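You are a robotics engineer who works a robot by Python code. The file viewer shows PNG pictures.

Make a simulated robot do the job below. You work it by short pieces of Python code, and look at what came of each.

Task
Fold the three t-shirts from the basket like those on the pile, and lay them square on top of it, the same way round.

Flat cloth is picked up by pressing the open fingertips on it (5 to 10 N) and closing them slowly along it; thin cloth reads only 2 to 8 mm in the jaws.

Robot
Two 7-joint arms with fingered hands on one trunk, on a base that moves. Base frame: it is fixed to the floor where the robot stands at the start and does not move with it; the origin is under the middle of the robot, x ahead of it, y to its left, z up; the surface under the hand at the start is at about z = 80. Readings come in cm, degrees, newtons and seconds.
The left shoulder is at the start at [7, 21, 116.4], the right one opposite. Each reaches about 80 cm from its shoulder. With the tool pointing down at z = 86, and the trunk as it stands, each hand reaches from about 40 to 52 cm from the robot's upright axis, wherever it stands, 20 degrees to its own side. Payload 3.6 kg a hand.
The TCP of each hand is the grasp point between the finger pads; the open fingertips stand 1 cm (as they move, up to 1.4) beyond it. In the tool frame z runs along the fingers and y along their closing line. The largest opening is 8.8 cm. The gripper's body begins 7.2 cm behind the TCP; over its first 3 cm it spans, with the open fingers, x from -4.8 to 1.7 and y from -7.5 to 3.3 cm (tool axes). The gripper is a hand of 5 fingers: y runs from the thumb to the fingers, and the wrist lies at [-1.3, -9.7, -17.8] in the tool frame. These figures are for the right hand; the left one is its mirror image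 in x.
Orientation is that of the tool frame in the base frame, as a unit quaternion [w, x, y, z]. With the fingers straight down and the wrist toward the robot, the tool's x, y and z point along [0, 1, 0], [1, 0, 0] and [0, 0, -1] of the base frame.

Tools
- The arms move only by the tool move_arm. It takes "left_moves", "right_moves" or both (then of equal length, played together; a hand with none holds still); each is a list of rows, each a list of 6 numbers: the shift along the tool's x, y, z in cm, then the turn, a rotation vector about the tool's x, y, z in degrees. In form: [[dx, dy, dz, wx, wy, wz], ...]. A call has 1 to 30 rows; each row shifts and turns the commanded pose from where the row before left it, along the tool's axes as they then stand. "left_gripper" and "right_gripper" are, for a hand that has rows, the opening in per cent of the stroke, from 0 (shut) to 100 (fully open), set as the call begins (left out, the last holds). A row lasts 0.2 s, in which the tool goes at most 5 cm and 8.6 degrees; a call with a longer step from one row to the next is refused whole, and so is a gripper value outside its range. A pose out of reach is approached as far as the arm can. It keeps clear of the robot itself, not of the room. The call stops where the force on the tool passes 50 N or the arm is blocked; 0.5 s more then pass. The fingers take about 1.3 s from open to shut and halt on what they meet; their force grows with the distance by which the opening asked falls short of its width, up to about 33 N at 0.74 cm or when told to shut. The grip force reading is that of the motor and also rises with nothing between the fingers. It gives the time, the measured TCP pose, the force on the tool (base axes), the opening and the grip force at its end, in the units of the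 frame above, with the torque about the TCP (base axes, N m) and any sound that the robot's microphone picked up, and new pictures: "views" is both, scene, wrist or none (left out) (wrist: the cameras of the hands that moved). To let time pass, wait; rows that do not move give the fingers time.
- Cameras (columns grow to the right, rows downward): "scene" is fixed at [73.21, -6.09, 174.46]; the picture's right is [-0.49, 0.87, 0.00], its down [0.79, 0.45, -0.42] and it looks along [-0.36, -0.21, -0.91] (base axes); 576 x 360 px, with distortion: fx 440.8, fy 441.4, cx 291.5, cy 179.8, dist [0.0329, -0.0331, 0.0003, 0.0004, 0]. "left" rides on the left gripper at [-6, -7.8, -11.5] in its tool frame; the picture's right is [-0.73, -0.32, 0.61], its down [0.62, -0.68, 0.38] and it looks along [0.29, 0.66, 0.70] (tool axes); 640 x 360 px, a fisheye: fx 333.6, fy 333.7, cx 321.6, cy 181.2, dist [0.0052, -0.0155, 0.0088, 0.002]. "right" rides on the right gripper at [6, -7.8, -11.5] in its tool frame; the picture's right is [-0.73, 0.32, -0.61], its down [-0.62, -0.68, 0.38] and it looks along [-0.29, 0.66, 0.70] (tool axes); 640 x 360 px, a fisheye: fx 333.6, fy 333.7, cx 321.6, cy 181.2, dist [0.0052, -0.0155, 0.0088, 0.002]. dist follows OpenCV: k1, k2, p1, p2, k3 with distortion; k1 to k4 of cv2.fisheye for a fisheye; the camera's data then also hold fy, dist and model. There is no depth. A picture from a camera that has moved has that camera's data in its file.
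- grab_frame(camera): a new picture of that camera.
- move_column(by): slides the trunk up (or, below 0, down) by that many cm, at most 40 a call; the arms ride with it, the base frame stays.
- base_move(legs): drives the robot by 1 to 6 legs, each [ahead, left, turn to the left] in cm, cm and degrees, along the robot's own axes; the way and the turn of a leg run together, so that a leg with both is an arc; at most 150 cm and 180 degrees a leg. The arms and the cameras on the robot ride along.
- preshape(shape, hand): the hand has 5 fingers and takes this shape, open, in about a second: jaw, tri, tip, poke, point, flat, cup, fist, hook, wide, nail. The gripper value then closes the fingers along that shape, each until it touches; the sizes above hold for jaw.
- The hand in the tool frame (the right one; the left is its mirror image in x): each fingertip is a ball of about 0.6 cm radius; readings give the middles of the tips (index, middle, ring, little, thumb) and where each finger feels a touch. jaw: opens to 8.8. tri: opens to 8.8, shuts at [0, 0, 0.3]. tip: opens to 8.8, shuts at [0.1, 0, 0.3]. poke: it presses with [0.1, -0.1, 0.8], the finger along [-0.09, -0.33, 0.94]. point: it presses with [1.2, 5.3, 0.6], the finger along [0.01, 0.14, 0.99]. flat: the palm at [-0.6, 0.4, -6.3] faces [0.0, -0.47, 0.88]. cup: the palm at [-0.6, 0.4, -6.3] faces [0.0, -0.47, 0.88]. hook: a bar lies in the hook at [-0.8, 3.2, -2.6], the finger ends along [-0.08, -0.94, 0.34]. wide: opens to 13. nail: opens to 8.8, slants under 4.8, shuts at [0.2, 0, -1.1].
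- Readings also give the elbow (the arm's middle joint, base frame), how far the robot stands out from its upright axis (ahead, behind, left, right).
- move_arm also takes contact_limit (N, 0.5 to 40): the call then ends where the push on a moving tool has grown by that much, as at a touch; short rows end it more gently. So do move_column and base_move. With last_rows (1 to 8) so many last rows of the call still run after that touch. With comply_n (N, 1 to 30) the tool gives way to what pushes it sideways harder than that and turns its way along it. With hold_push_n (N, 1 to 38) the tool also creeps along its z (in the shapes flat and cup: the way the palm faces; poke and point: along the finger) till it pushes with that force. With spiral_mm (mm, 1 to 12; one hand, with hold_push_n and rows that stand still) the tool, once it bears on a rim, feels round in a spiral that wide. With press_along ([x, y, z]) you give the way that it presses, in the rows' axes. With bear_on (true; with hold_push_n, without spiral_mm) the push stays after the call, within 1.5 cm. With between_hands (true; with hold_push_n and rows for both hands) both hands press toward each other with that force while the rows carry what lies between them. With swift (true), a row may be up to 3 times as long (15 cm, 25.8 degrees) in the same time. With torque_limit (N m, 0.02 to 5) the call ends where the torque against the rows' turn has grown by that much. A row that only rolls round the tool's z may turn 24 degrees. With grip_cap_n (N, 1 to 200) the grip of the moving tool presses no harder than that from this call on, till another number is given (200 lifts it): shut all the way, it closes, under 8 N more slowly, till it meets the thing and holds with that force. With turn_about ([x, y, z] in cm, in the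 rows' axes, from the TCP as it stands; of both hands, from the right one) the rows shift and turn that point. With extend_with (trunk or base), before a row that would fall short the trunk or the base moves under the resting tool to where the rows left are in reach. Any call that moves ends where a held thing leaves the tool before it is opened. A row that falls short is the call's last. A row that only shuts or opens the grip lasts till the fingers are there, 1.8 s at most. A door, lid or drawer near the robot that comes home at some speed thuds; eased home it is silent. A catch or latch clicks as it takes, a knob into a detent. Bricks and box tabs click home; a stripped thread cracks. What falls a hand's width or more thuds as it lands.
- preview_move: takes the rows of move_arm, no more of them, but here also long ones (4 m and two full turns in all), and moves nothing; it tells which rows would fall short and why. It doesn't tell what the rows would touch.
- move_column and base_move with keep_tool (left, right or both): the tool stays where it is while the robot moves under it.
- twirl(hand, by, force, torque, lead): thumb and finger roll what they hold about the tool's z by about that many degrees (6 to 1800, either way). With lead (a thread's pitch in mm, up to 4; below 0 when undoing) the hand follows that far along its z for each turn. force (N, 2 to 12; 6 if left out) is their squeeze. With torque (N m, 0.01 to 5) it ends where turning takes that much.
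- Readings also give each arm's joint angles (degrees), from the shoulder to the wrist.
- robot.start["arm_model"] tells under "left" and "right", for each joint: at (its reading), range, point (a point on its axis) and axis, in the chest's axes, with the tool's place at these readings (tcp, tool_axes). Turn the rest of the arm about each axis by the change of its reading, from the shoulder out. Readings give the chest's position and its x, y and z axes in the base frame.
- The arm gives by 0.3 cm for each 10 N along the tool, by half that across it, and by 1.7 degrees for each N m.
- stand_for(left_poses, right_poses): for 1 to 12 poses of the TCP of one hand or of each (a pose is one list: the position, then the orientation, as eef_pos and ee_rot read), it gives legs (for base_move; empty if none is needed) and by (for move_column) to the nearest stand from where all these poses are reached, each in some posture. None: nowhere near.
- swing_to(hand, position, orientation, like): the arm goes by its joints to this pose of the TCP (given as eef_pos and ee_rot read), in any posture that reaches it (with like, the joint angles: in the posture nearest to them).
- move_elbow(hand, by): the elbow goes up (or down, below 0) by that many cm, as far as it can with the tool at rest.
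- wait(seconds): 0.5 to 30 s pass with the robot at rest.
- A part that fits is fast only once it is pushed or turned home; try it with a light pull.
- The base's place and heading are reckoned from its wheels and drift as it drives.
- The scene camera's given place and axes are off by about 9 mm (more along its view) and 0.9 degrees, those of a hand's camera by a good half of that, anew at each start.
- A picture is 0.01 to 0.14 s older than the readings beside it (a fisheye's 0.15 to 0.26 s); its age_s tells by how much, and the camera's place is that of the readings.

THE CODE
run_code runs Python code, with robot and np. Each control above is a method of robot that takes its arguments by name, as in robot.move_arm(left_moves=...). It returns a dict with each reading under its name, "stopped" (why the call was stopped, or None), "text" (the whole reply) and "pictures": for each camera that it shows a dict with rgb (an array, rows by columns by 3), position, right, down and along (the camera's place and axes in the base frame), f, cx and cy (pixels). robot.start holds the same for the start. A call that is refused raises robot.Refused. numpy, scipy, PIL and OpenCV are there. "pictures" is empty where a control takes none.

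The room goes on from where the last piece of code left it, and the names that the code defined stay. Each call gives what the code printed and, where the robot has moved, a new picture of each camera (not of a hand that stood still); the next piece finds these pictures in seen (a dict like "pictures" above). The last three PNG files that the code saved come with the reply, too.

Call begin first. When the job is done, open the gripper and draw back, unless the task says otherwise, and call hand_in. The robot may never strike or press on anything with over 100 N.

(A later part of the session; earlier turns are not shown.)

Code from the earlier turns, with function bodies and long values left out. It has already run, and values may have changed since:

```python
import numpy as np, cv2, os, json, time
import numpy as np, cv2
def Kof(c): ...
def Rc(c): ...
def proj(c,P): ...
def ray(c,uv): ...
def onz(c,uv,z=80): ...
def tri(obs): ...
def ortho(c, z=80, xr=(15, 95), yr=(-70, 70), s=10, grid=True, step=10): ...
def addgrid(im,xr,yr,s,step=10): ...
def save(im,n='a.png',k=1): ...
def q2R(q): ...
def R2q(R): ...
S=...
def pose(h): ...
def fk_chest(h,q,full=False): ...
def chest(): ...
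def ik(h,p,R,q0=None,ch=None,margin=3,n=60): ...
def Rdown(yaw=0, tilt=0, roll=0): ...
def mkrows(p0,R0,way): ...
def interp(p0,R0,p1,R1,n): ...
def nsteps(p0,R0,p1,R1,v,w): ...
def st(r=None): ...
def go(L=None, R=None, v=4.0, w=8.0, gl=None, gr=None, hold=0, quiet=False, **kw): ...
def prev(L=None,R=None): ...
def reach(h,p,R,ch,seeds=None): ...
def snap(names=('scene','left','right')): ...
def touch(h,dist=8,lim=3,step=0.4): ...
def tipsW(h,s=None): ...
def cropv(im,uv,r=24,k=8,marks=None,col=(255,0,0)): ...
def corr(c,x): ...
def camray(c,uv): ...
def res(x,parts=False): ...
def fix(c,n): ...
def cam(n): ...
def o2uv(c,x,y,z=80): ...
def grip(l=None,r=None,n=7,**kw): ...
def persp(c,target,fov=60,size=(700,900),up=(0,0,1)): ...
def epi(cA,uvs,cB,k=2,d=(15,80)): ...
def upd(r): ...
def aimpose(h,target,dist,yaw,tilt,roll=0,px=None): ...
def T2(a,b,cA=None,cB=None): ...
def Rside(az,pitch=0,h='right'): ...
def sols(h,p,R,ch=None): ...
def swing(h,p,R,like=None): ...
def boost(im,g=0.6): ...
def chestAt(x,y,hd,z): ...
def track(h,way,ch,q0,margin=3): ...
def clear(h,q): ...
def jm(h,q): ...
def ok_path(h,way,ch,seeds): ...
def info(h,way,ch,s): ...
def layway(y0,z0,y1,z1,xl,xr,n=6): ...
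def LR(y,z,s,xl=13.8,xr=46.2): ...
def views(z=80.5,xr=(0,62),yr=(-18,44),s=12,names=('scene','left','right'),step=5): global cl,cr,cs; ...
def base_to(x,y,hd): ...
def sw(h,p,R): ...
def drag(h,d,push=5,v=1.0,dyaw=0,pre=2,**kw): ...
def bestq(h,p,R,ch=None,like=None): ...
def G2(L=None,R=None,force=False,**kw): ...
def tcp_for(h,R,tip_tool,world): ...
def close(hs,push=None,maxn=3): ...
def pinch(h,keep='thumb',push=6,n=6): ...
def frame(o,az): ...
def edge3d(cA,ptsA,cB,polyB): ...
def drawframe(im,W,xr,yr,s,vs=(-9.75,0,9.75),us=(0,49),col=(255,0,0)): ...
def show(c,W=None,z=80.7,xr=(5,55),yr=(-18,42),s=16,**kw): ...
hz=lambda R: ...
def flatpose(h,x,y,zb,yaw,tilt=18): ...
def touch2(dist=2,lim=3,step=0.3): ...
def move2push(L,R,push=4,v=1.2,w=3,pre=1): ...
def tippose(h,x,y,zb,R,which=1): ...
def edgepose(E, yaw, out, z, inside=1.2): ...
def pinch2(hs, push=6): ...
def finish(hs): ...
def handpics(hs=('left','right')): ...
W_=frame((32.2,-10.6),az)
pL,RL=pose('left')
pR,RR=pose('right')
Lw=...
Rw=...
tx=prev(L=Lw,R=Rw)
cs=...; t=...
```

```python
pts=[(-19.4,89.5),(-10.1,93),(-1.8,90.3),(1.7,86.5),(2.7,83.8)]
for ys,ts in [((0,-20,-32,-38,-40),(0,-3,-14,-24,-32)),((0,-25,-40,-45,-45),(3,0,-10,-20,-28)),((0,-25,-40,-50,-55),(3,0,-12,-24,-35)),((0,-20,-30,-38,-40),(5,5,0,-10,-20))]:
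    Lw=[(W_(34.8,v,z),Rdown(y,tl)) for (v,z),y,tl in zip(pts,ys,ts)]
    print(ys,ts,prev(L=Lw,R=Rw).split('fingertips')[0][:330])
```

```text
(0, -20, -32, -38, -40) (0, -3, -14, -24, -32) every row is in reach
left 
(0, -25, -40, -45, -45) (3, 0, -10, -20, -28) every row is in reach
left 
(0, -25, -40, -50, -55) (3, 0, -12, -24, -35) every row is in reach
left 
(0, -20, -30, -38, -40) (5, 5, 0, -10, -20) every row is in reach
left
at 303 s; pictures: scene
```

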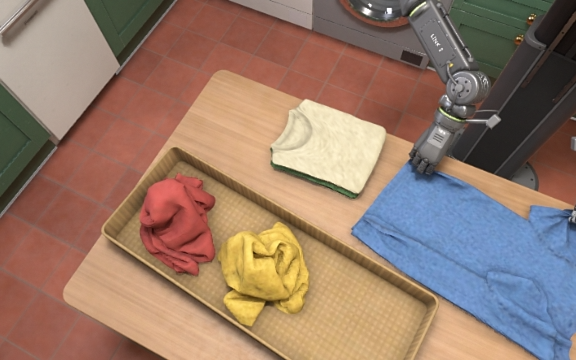

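```python
ys,ts=(0,-20,-32,-38,-40),(0,-3,-14,-24,-32)
Lw=[(W_(34.8,v,z),Rdown(y,tl)) for (v,z),y,tl in zip(pts,ys,ts)]
t=time.time(); G2(L=Lw,R=Rw,v=2.4,w=7); st(); print(time.time()-t)
cs=cam('scene'); save(show(cs,W_),'a.png')
```

```text
l p=[39.5 23.6 83.8] z=[-0.41  0.34 -0.85] y=[ 0.65 -0.55 -0.53] F=[0.5, -0.2, -0.2] w=0.14 g=11.8 q=[52, 12, -69, 38, 59, -63, -10]
r p=[27.2 -5.9 82.5] z=[-0.7   0.1  -0.71] y=[ 0.7  -0.1  -0.71] F=[-0.2, -0.6, 0.2] w=0.39 g=12.0 q=[45, 23, -72, 60, 60, -75, 38]
base [-17.04, 12.89, -5.0] chest [-16.46, 12.98, 134.39] t=307.2 stopped=None
42.54220414161682
at 307 s; pictures: scene, right, left, a.png
```

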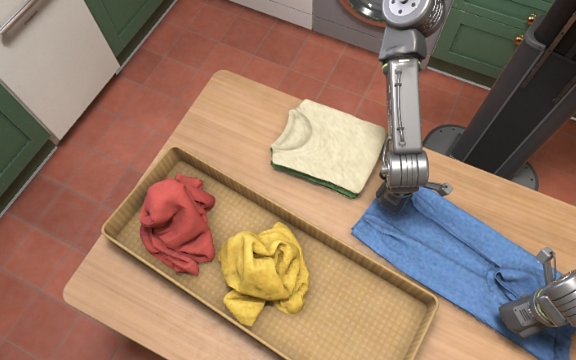

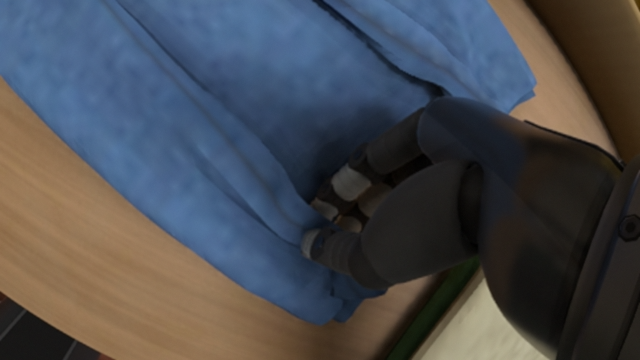

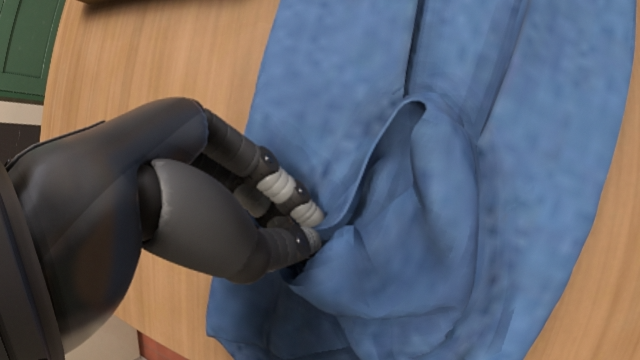

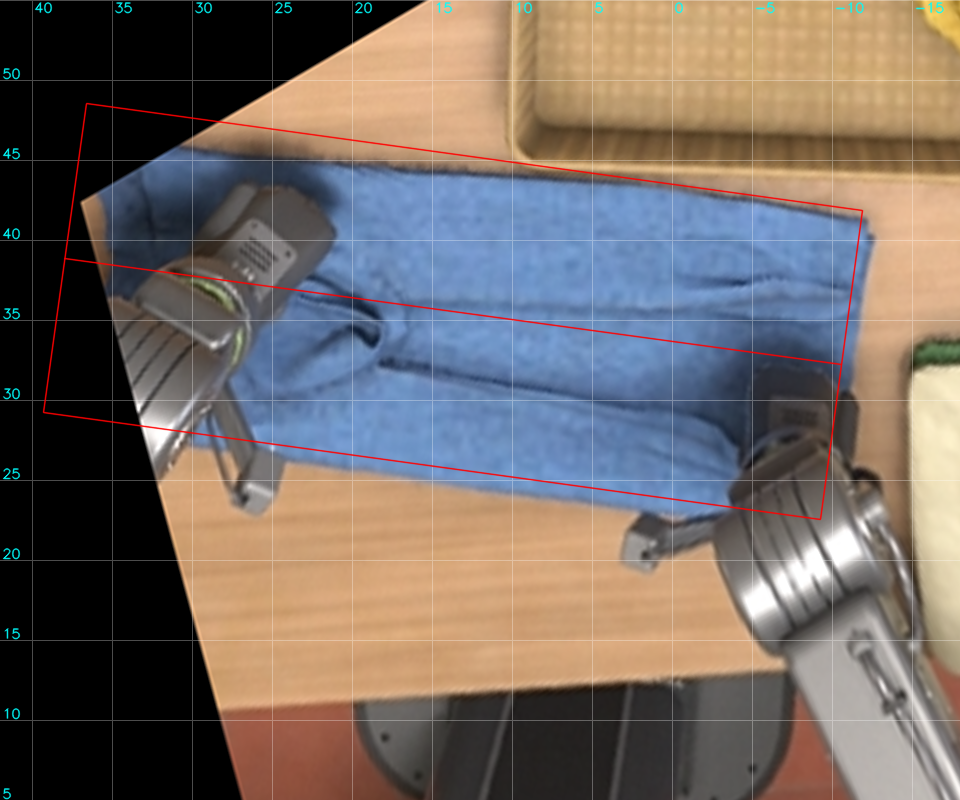

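```python
t=time.time()
pL,RL=pose('left'); pR,RR=pose('right')
G2(L=(pL+[0,0,0.3],RL),R=(pR+[0,0,0.4],RR),gl=28,gr=28,hold=3)
G2(L=[(pL+[2.6,-2,0.8],Rdown(-40,-22)),(pL+[3,-2,6],Rdown(-35,-12))],R=[(pR+[3.8,-0.5,0.8],Rdown(-8,-35)),(pR+[4.5,-0.5,6],Rdown(-8,-22))],v=2.5)
VL=aimpose('left',(35,24,80),36,-10,0,px=(460,200))
G2(L=[VL],R=[((26,-16,100),Rdown(5,0))]); st(); print(time.time()-t)
cs=cam('scene'); cl=cam('left'); cr=cam('right'); save(show(cs,W_,z=81.2),'a.png'); save(show(cl,W_,z=81.2),'b.png'); save(show(cr,W_,z=81.2),'c.png')
```

```text
l p=[ 28.7  31.3 101.7] z=[ 0. -0. -1.] y=[ 0.98 -0.17  0.  ] F=[0.7, 0.4, 0.3] w=2.51 g=0.0 q=[30, 64, -54, 129, 28, -67, 59]
r p=[ 25.8 -16.  100. ] z=[ 0.   -0.01 -1.  ] y=[ 1.    0.08 -0.  ] F=[0.0, 1.0, -0.1] w=2.67 g=0.3 q=[42, 70, -70, 123, 32, -53, 57]
base [-17.04, 12.89, -5.0] chest [-16.62, 13.04, 134.51] t=312.4 stopped=None
37.685455322265625
at 312 s; pictures: scene, right, left, a.png, b.png, c.png
```

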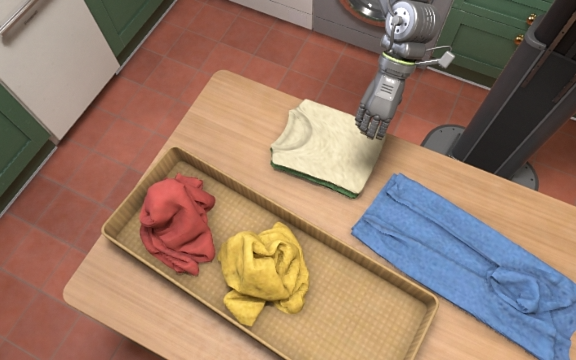

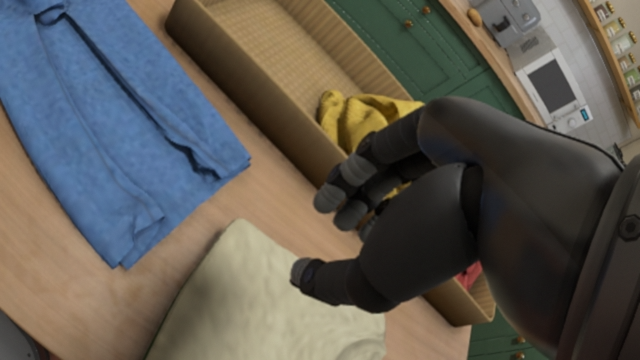

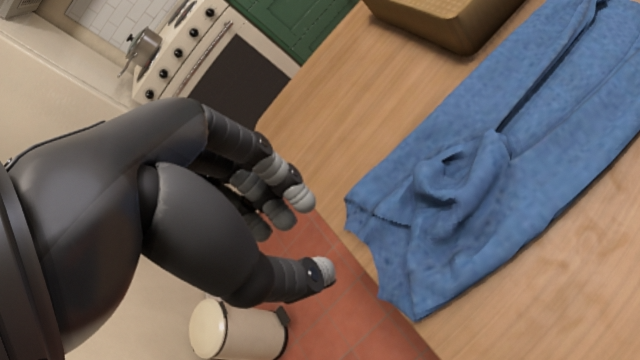

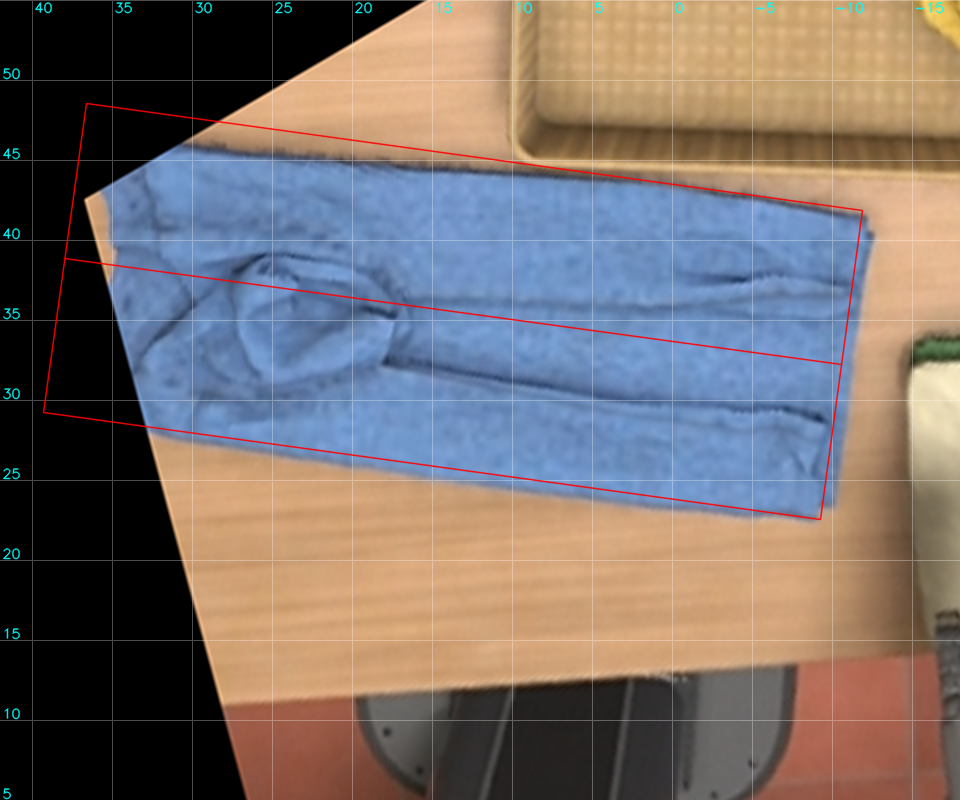

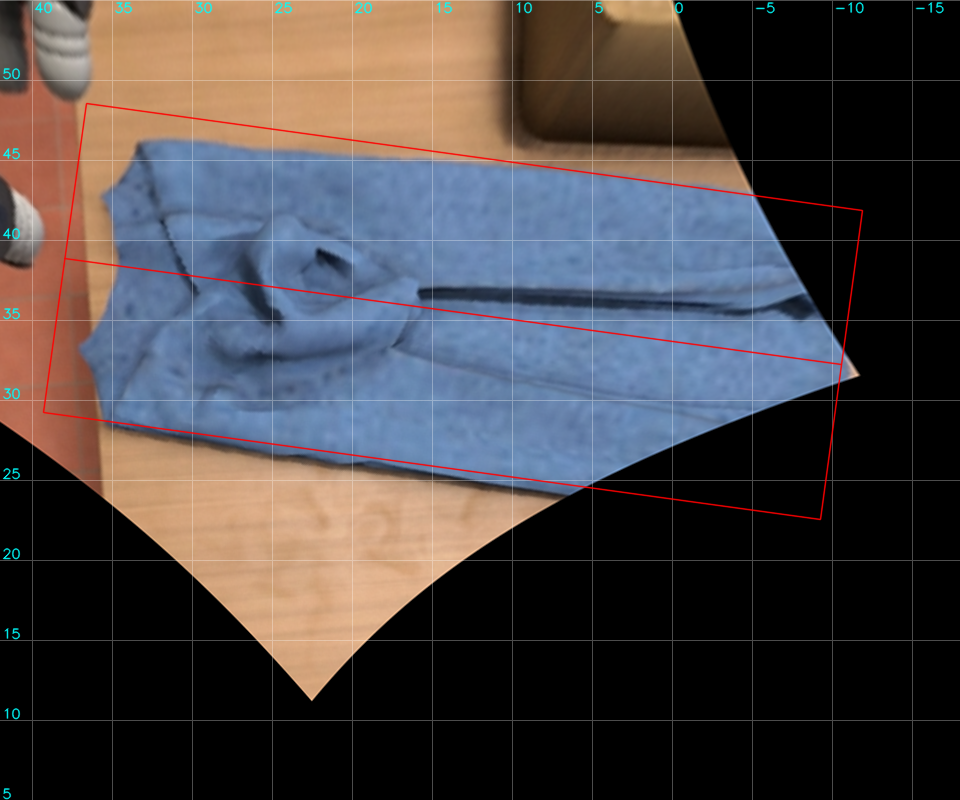

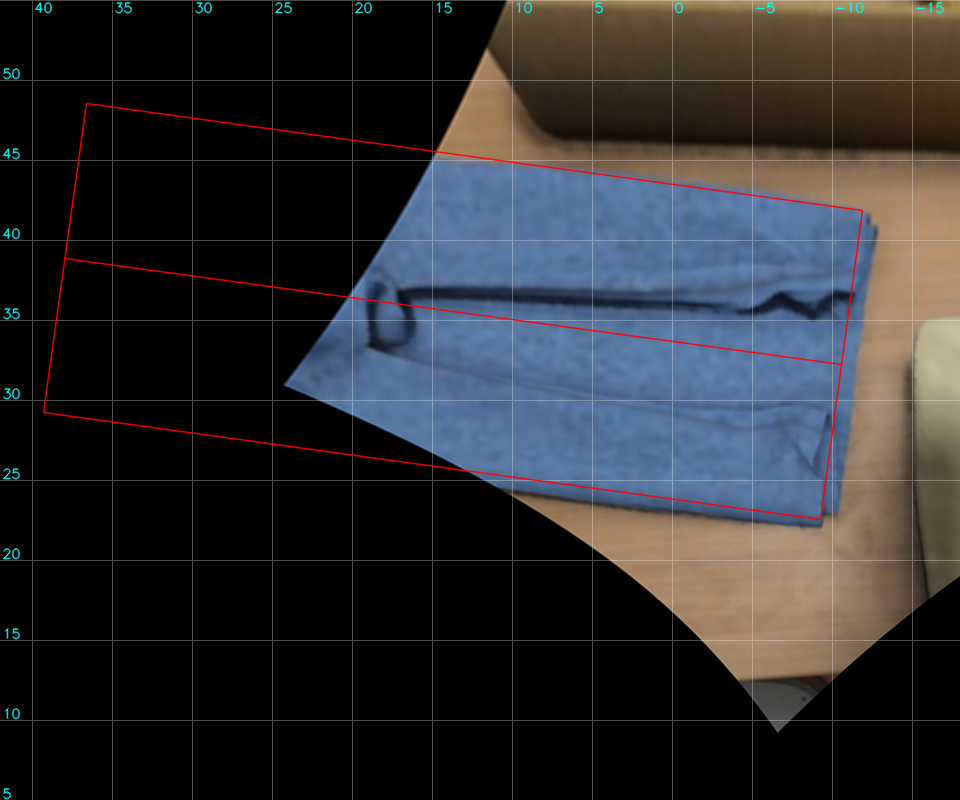

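```python
t=time.time()
upd(robot.move_column(by=-8))
Rg=Rdown(-8,-15)
G2(L=((28,21,90),Rg),gl=12)
def stroke(h,a,b,zb,R,v=2.2,up=3.5):
    return [tippose(h,*a,zb+up,R),tippose(h,*a,zb+0.3,R),tippose(h,*(np.array(a)*.7+np.array(b)*.3),zb,R),tippose(h,*b,zb,R),tippose(h,*b,zb+up,R)]
G2(L=stroke('left',(28.5,21),(41.5,19.5),81.3,Rg)+stroke('left',(29,26),(43,24.5),81.3,Rg),v=2.8)
Rg=Rdown(-8,0)
G2(L=[((43,30.5,86),Rg),((43,30.5,82.3),Rg)],v=3.5); touch('left',2,3,0.3); drag('left',(1.5,-0.2),3,0.7,pre=0)
G2(L=[(pose('left')[0]+[0,0,5],None),VL]); st(); print(time.time()-t)
cs=cam('scene'); cl=cam('left'); save(show(cs,W_,z=81.2),'a.png'); save(show(cl,W_,z=81.2),'b.png')
```

```text
STOP stopped in row 3 (left hand): the held thing left the tool; the commanded pose is now the measured one
left off by 24.2 cm 1.5 deg [44.6 30.3 83.6]
l p=[44.6 30.3 83.6] z=[ 0.  0. -1.] y=[ 0.99 -0.15 -0.  ] F=[0.6, -0.2, -0.4] w=0.96 g=0.0 q=[54, 42, -81, 79, 35, -43, 54]
r p=[ 26.  -16.   92.1] z=[ 0.   -0.01 -1.  ] y=[ 1.    0.08 -0.  ] F=[0.2, 0.5, 0.2] w=2.67 g=0.0 q=[44, 70, -72, 123, 32, -53, 58]
base [-17.04, 12.89, -5.0] chest [-16.46, 12.86, 126.53] t=327.6 stopped=stopped in row 3 (left hand): the held thing left the tool; the commanded pose is now the measured one
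113.15147924423218
at 328 s; pictures: scene, right, left, a.png, b.png
```

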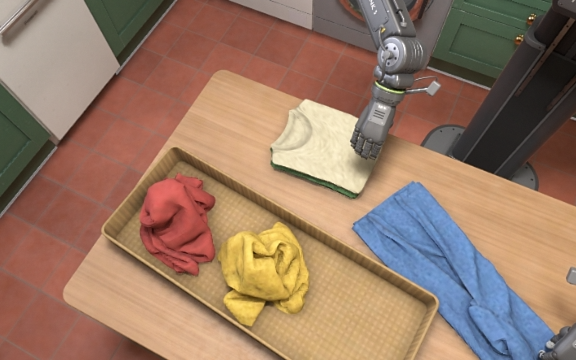

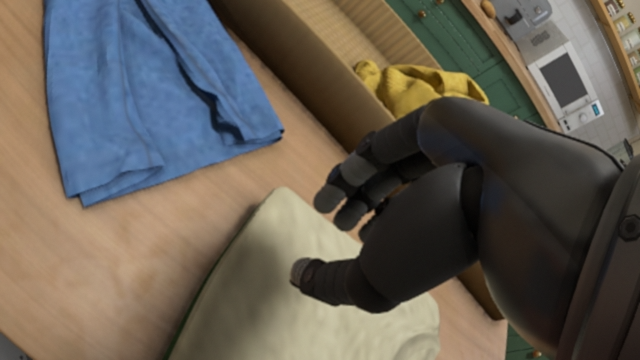

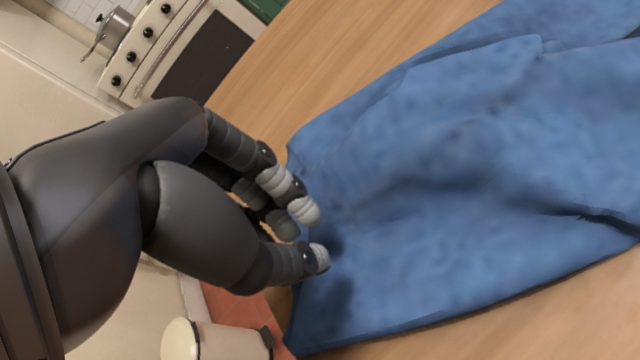

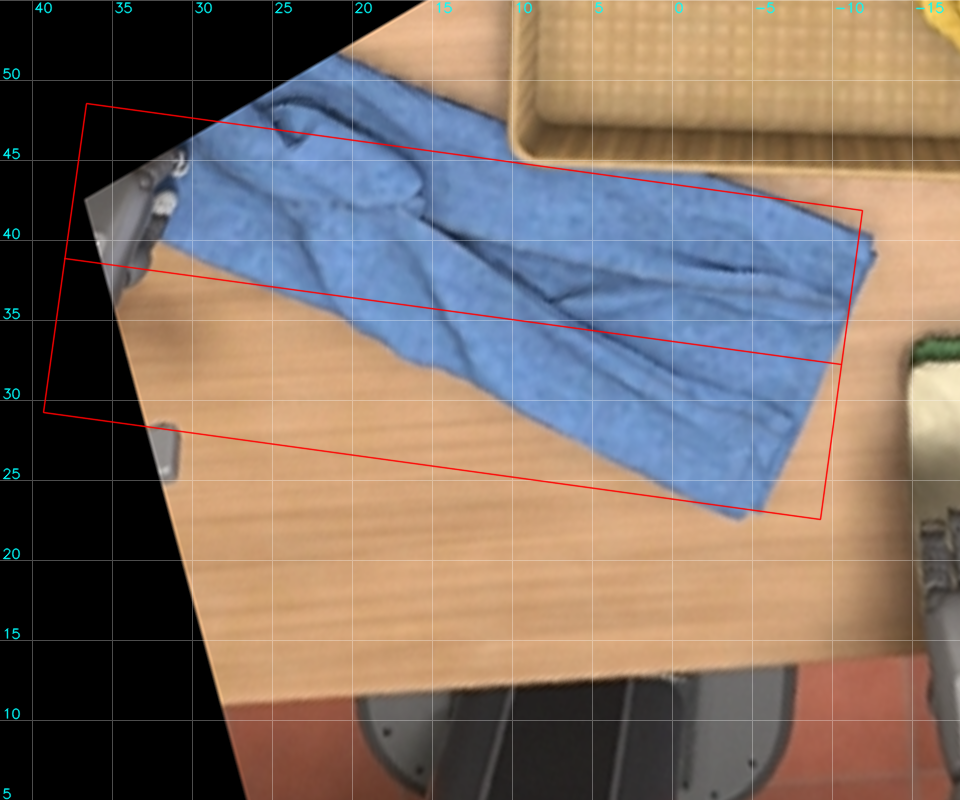

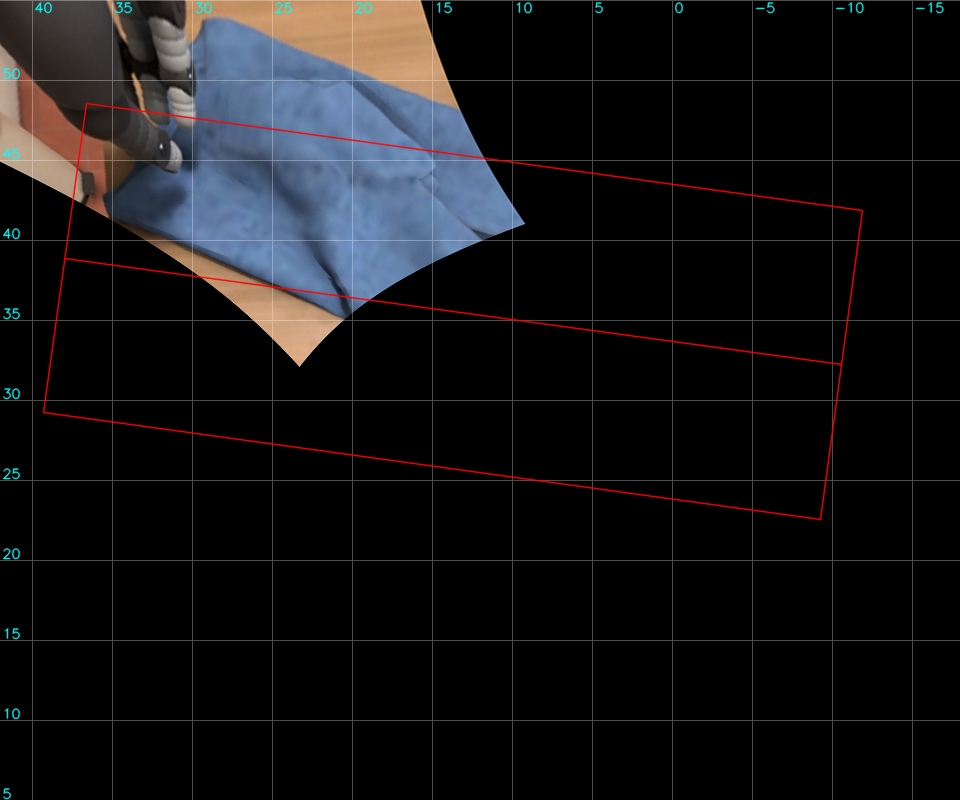

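```python
t=time.time()
VL=aimpose('left',(42,22,80),34,-15,0,px=(460,200))
G2(L=[(pose('left')[0]+[0,0,5],None),VL],gl=40); st(); print(time.time()-t)
cs=cam('scene'); cl=cam('left'); save(show(cs,z=81.2,xr=(12,62)),'a.png'); save(show(cl,z=81.2,xr=(12,62)),'b.png')
```

```text
l p=[36.8 29.7 99.7] z=[ 0.01  0.   -1.  ] y=[ 0.97 -0.26  0.01] F=[-0.2, 0.2, -0.5] w=3.49 g=0.1 q=[64, 60, -76, 116, 46, -63, 52]
r p=[ 26.  -16.   92.1] z=[ 0.   -0.01 -1.  ] y=[ 1.    0.08 -0.  ] F=[0.2, 0.3, 0.1] w=2.67 g=0.0 q=[44, 70, -72, 123, 32, -53, 58]
base [-17.04, 12.89, -5.0] chest [-16.51, 12.88, 126.55] t=329.2 stopped=None
2.3216121196746826
at 329 s; pictures: scene, left, a.png, b.png
```

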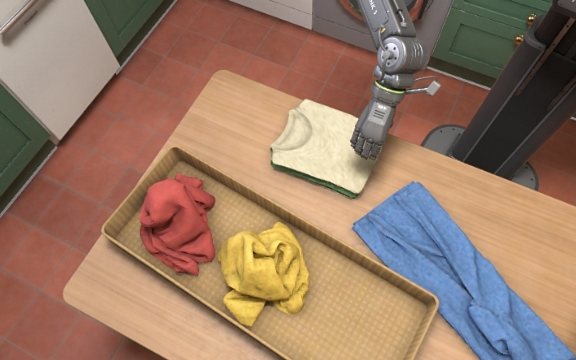

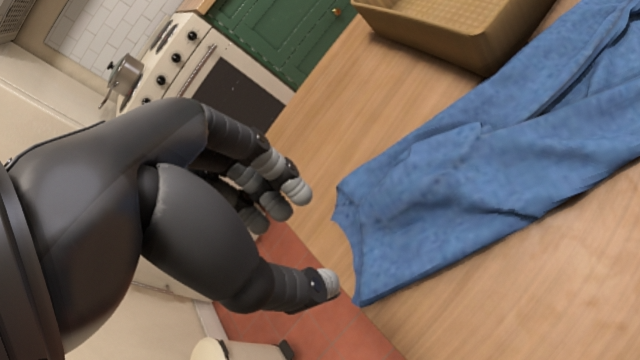

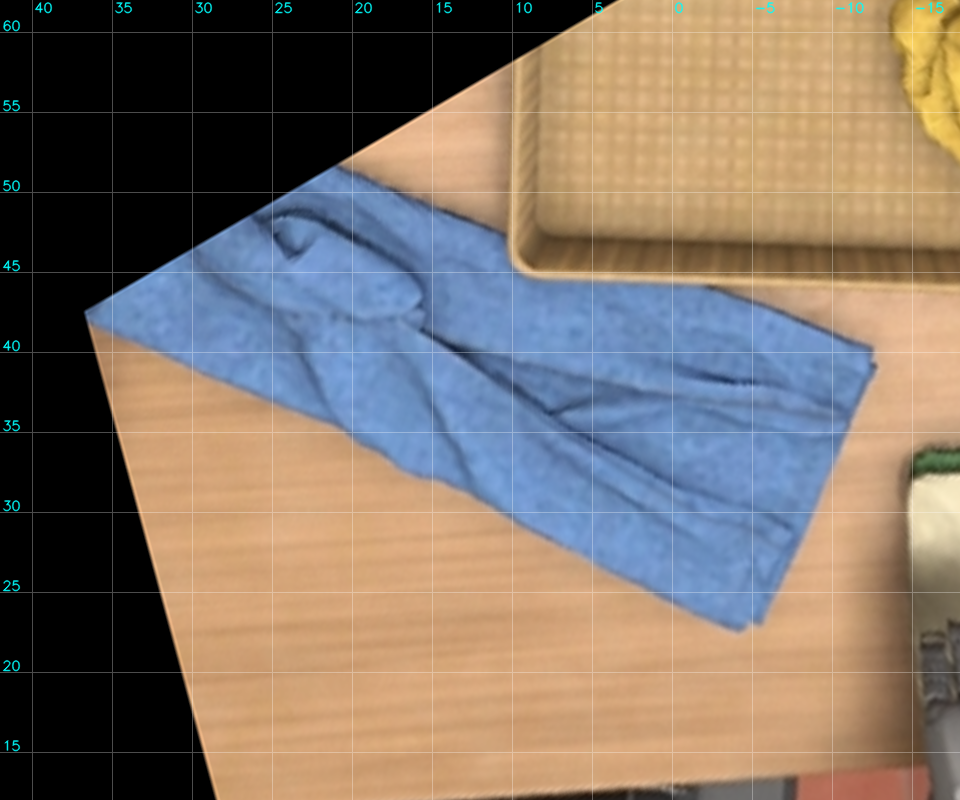

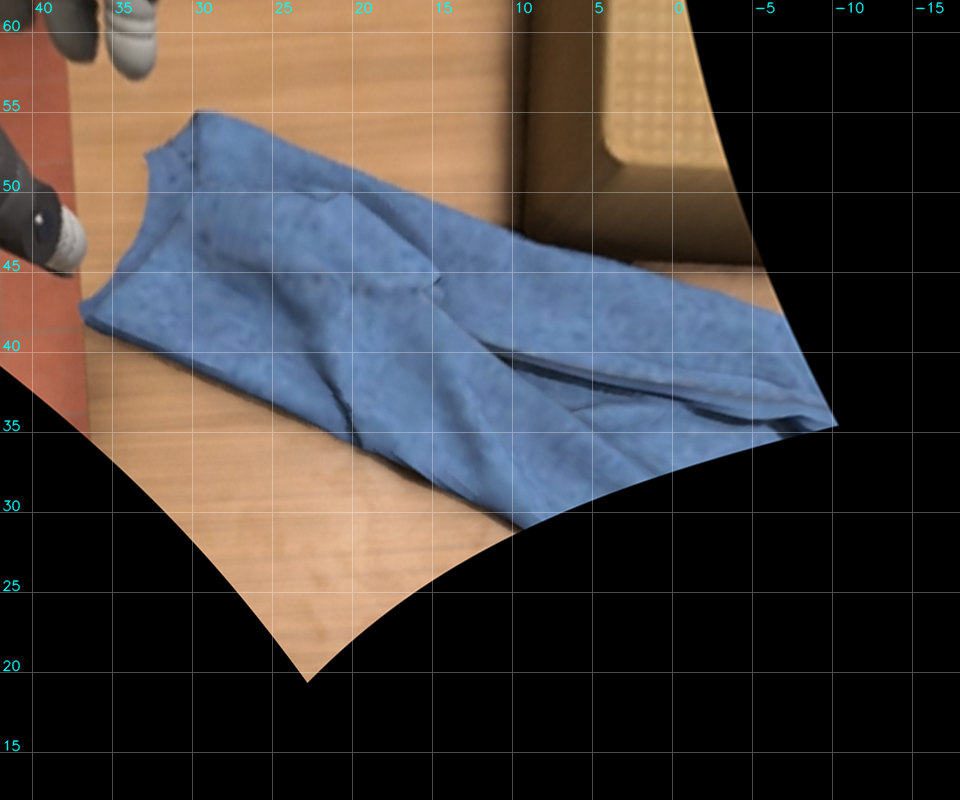

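```python
t=time.time()
Rg=Rdown(-40,-3)
G2(L=[((46.8,20,88),Rg)],R=[((38,-2,93),Rdown(25,10))],gl=45); st(); print(time.time()-t)
cl=cam('left'); cr=cam('right'); cs=cam('scene')
c2=persp(cl,(46,19,81.5),55,(800,700)); c3=persp(cr,(46,19,81.5),35,(800,700))
save(np.hstack([boost(c2['rgb'],.8),boost(c3['rgb'],.8)]),'a.png'); save(ortho(cl,81.5,(34,56),(8,30),36,step=2),'b.png')
```

```text
l p=[46.8 19.9 88.1] z=[-0.04  0.03 -1.  ] y=[ 0.77 -0.64 -0.04] F=[0.5, -0.2, -0.8] w=3.85 g=0.0 q=[64, 30, -83, 67, 68, -41, 5]
r p=[37.9 -2.  93.1] z=[ 0.16  0.07 -0.98] y=[0.89 0.42 0.18] F=[-0.2, -0.1, 0.8] w=2.67 g=0.0 q=[54, 44, -75, 102, 35, -44, 39]
base [-17.04, 12.89, -5.0] chest [-16.66, 13.04, 126.73] t=330.8 stopped=None
2.9398953914642334
at 331 s; pictures: scene, right, left, a.png, b.png
```

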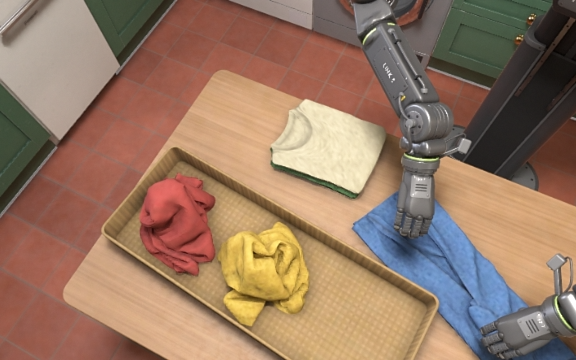

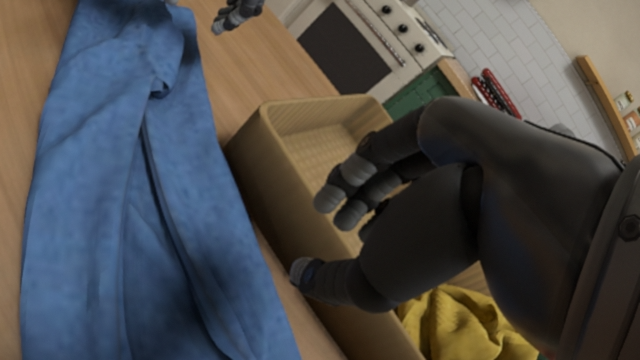

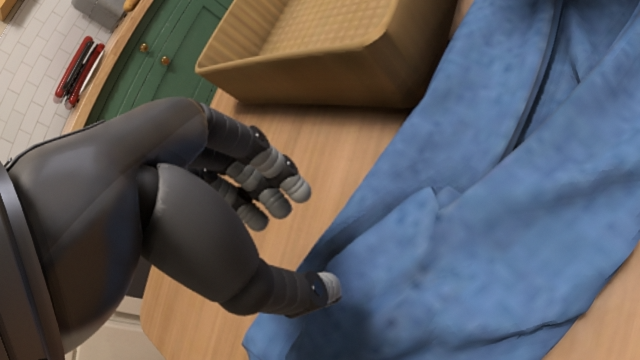

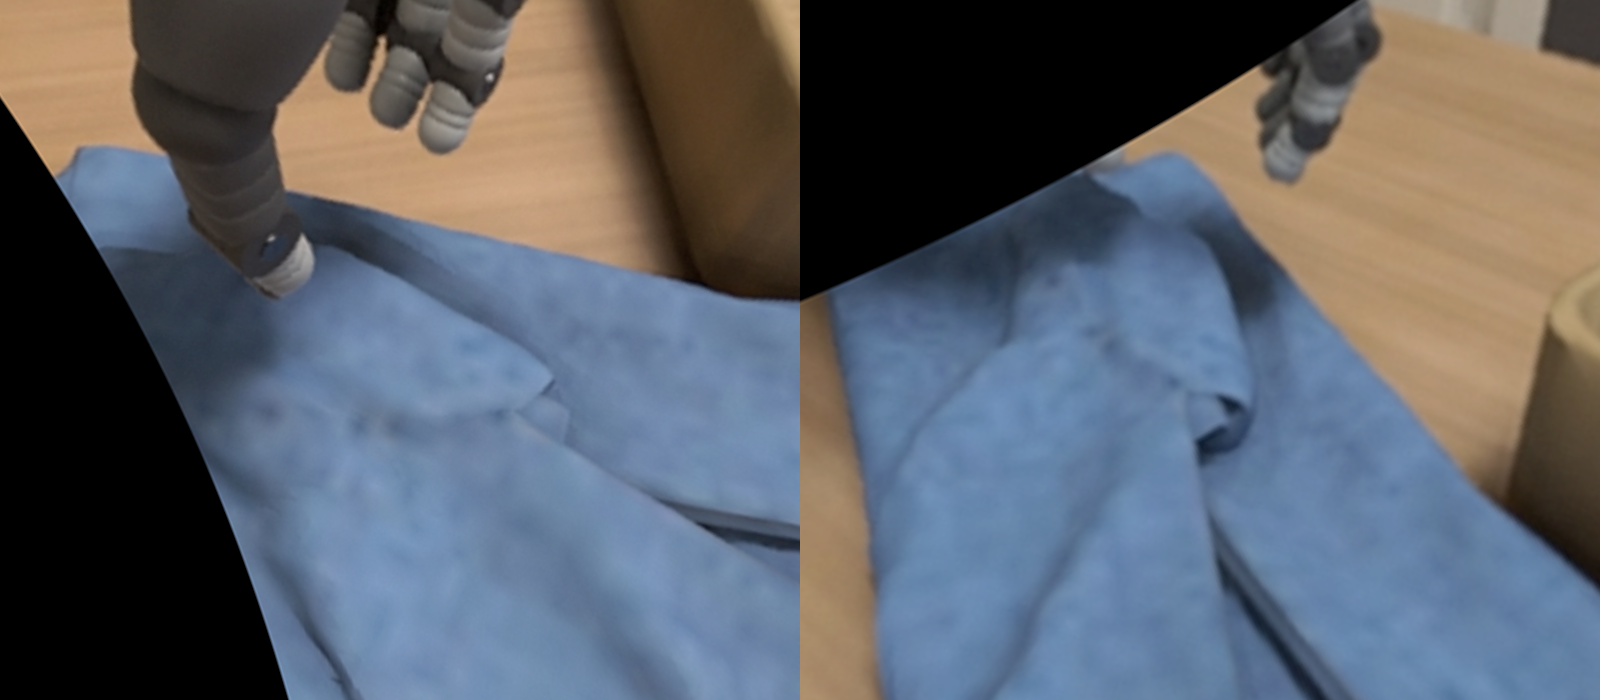

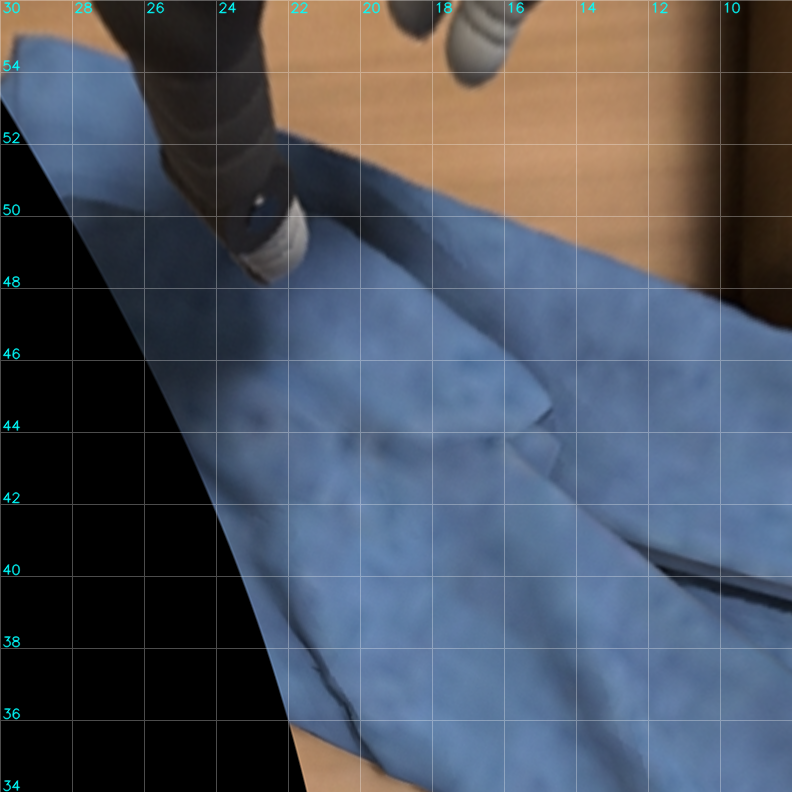

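```python
t=time.time()
print(tri([(c2,(552,380)),(c3,(425,397))]))
Rg=Rdown(-45,-3)
G2(L=[((46.6,20.0,82.35),Rg)],v=1.5); st(); a0=handpics(('left',))
upd(robot.move_arm(left_moves=[[0,-0.2,0,0,0,0]]*3+[[0.]*6]*3,left_gripper=0,grip_cap_n=12)); st(); a1=handpics(('left',))
G2(L=(pose('left')[0]+[-1.5,1,4.5],None),v=1.5); st(); print(time.time()-t)
save(np.hstack([a0,a1,handpics(('left',))]),'a.png',2)
```

```text
(array([43.61954531, 15.34020335, 83.27876807]), [array([-2. ,  8.3]), array([ 6.4, -4.7])])
l p=[46.6 20.  82.3] z=[-0.04  0.05 -1.  ] y=[ 0.7  -0.71 -0.06] F=[-0.6, 0.8, -0.3] w=3.86 g=0.1 q=[59, 24, -81, 54, 77, -37, -14]
r p=[37.9 -2.  93.1] z=[ 0.16  0.08 -0.98] y=[0.89 0.42 0.18] F=[0.0, 0.4, 0.7] w=2.67 g=0.1 q=[54, 44, -75, 102, 35, -44, 39]
base [-17.04, 12.89, -5.0] chest [-16.56, 13.06, 126.59] t=332.3 stopped=None
l p=[46.2 20.5 82.3] z=[-0.04  0.05 -1.  ] y=[ 0.7  -0.71 -0.06] F=[0.1, 0.2, 0.6] w=0.00 g=0.0 q=[59, 25, -82, 56, 76, -37, -12]
r p=[37.9 -2.  93.1] z=[ 0.16  0.08 -0.98] y=[0.89 0.42 0.18] F=[0.5, -0.6, -0.1] w=2.67 g=0.0 q=[54, 44, -75, 102, 35, -44, 39]
base [-17.04, 12.89, -5.0] chest [-16.58, 13.05, 126.59] t=334.2 stopped=None
l p=[44.5 21.6 86.9] z=[-0.04  0.04 -1.  ] y=[ 0.7  -0.71 -0.06] F=[0.2, 0.4, -1.3] w=0.00 g=12.2 q=[63, 34, -84, 71, 72, -40, -2]
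r p=[37.9 -2.  93.1] z=[ 0.16  0.08 -0.98] y=[0.89 0.42 0.18] F=[0.3, -0.1, -0.7] w=2.67 g=0.0 q=[54, 44, -75, 102, 35, -44, 39]
base [-17.04, 12.89, -5.0] chest [-16.47, 13.13, 126.56] t=335.9 stopped=None
68.90474247932434
at 336 s; pictures: scene, left, a.png
```

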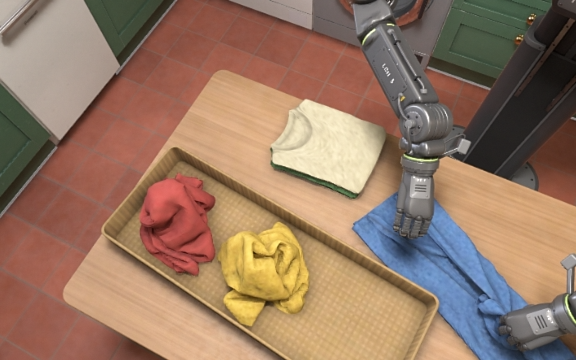

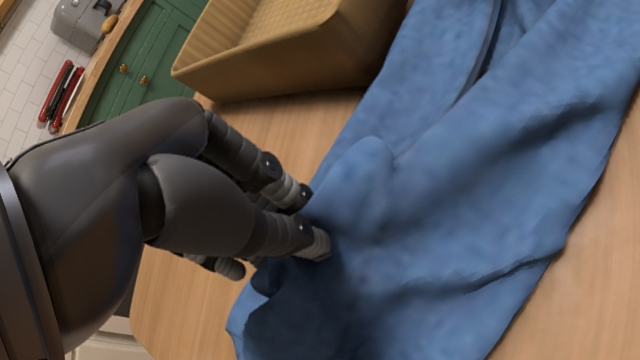

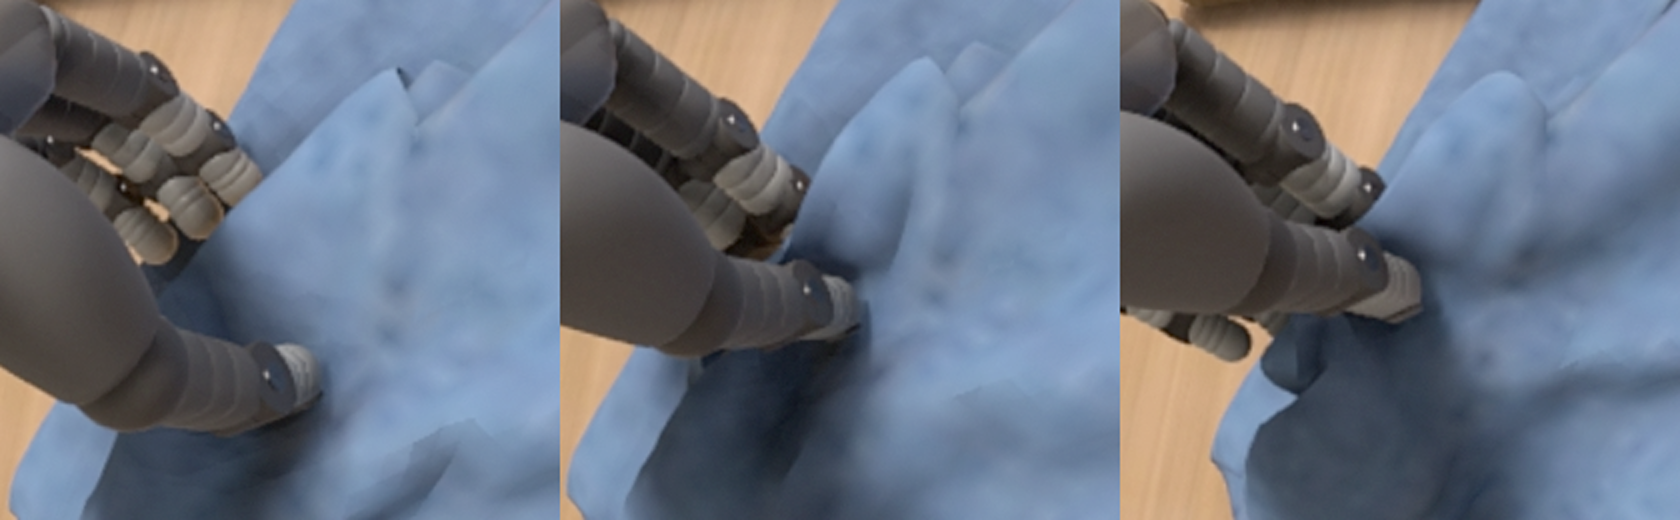

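```python
t=time.time()
G2(L=[((38,25,92),Rdown(-30,0)),((29,29,90.5),Rdown(-10,8)),((23.5,30.5,85.5),Rdown(4,12))],R=[((26,-14,98),Rdown(10,0))],v=2.5,w=7); st(); print(time.time()-t)
cs=cam('scene'); save(show(cs,z=81,xr=(8,58)),'a.png')
```

```text
l p=[23.8 30.1 85.5] z=[ 0.21  0.01 -0.98] y=[0.98 0.07 0.21] F=[-0.1, -1.3, -0.6] w=0.00 g=12.0 q=[28, 59, -80, 128, -14, -74, 96]
r p=[ 26.  -14.1  97.8] z=[ 0. -0. -1.] y=[0.99 0.17 0.  ] F=[0.4, 0.6, 0.5] w=2.67 g=0.1 q=[51, 72, -69, 128, 43, -58, 50]
base [-17.04, 12.89, -5.0] chest [-16.6, 13.1, 126.39] t=340.2 stopped=None
51.578383445739746
at 340 s; pictures: scene, right, left, a.png
```

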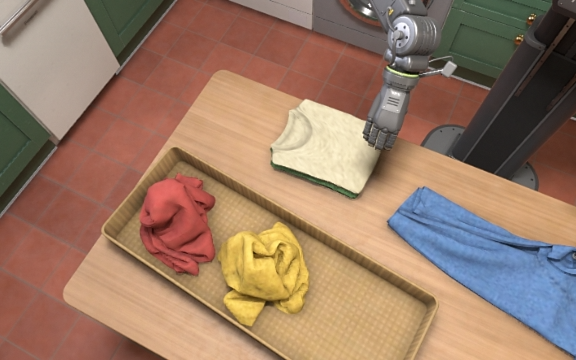

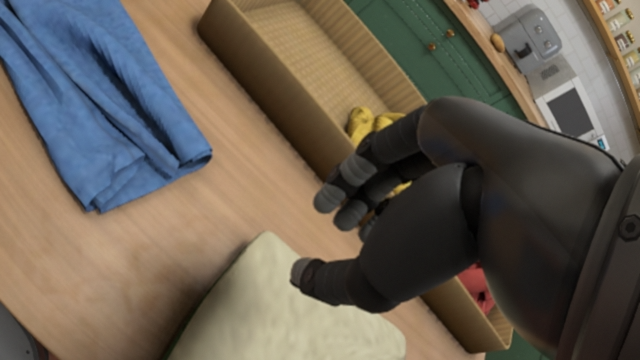

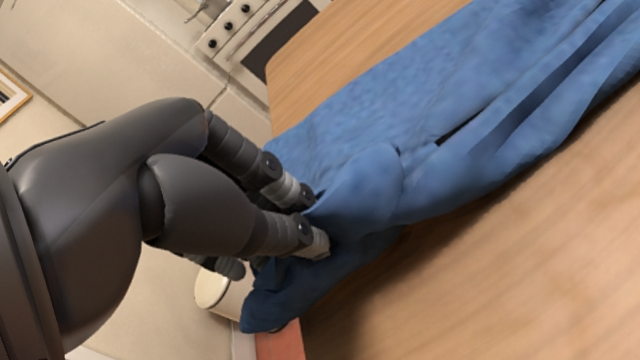

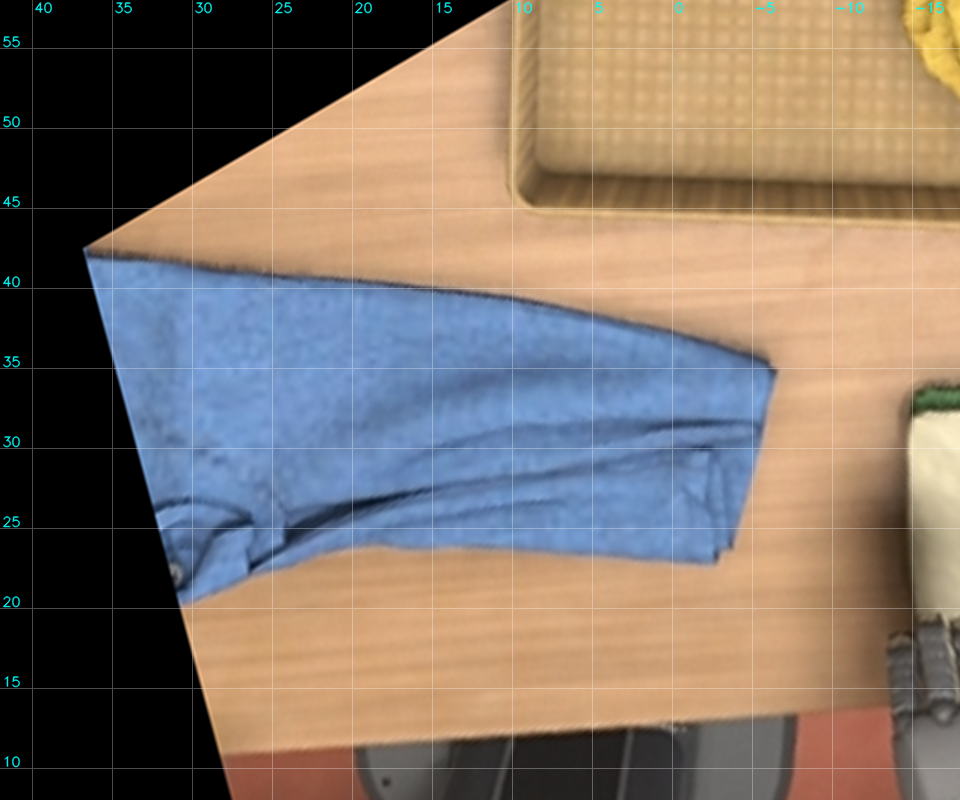

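```python
t=time.time()
G2(L=((24,29,83.5),None),gl=60,hold=3)
VL=aimpose('left',(31,27,80),32,-15,0,px=(460,200))
upd(robot.move_column(by=7))
G2(L=[VL]); st(); print(time.time()-t)
cs=cam('scene'); cl=cam('left'); save(show(cs,z=81,xr=(8,58)),'a.png'); save(boost(cl['rgb'][:,250:],.8),'b.png',3)
```

```text
l p=[26.9 34.8 98.3] z=[ 0.01  0.   -1.  ] y=[ 0.97 -0.25  0.01] F=[0.0, 0.2, -0.7] w=5.14 g=0.1 q=[44, 74, -77, 128, 25, -52, 64]
r p=[ 26.  -14.1 104.8] z=[ 0. -0. -1.] y=[0.99 0.17 0.  ] F=[0.0, -2.3, -0.1] w=2.67 g=0.1 q=[52, 72, -71, 129, 43, -58, 51]
base [-17.04, 12.89, -5.0] chest [-16.69, 13.11, 133.31] t=344.3 stopped=None
30.145039558410645
at 344 s; pictures: scene, right, left, a.png, b.png
```

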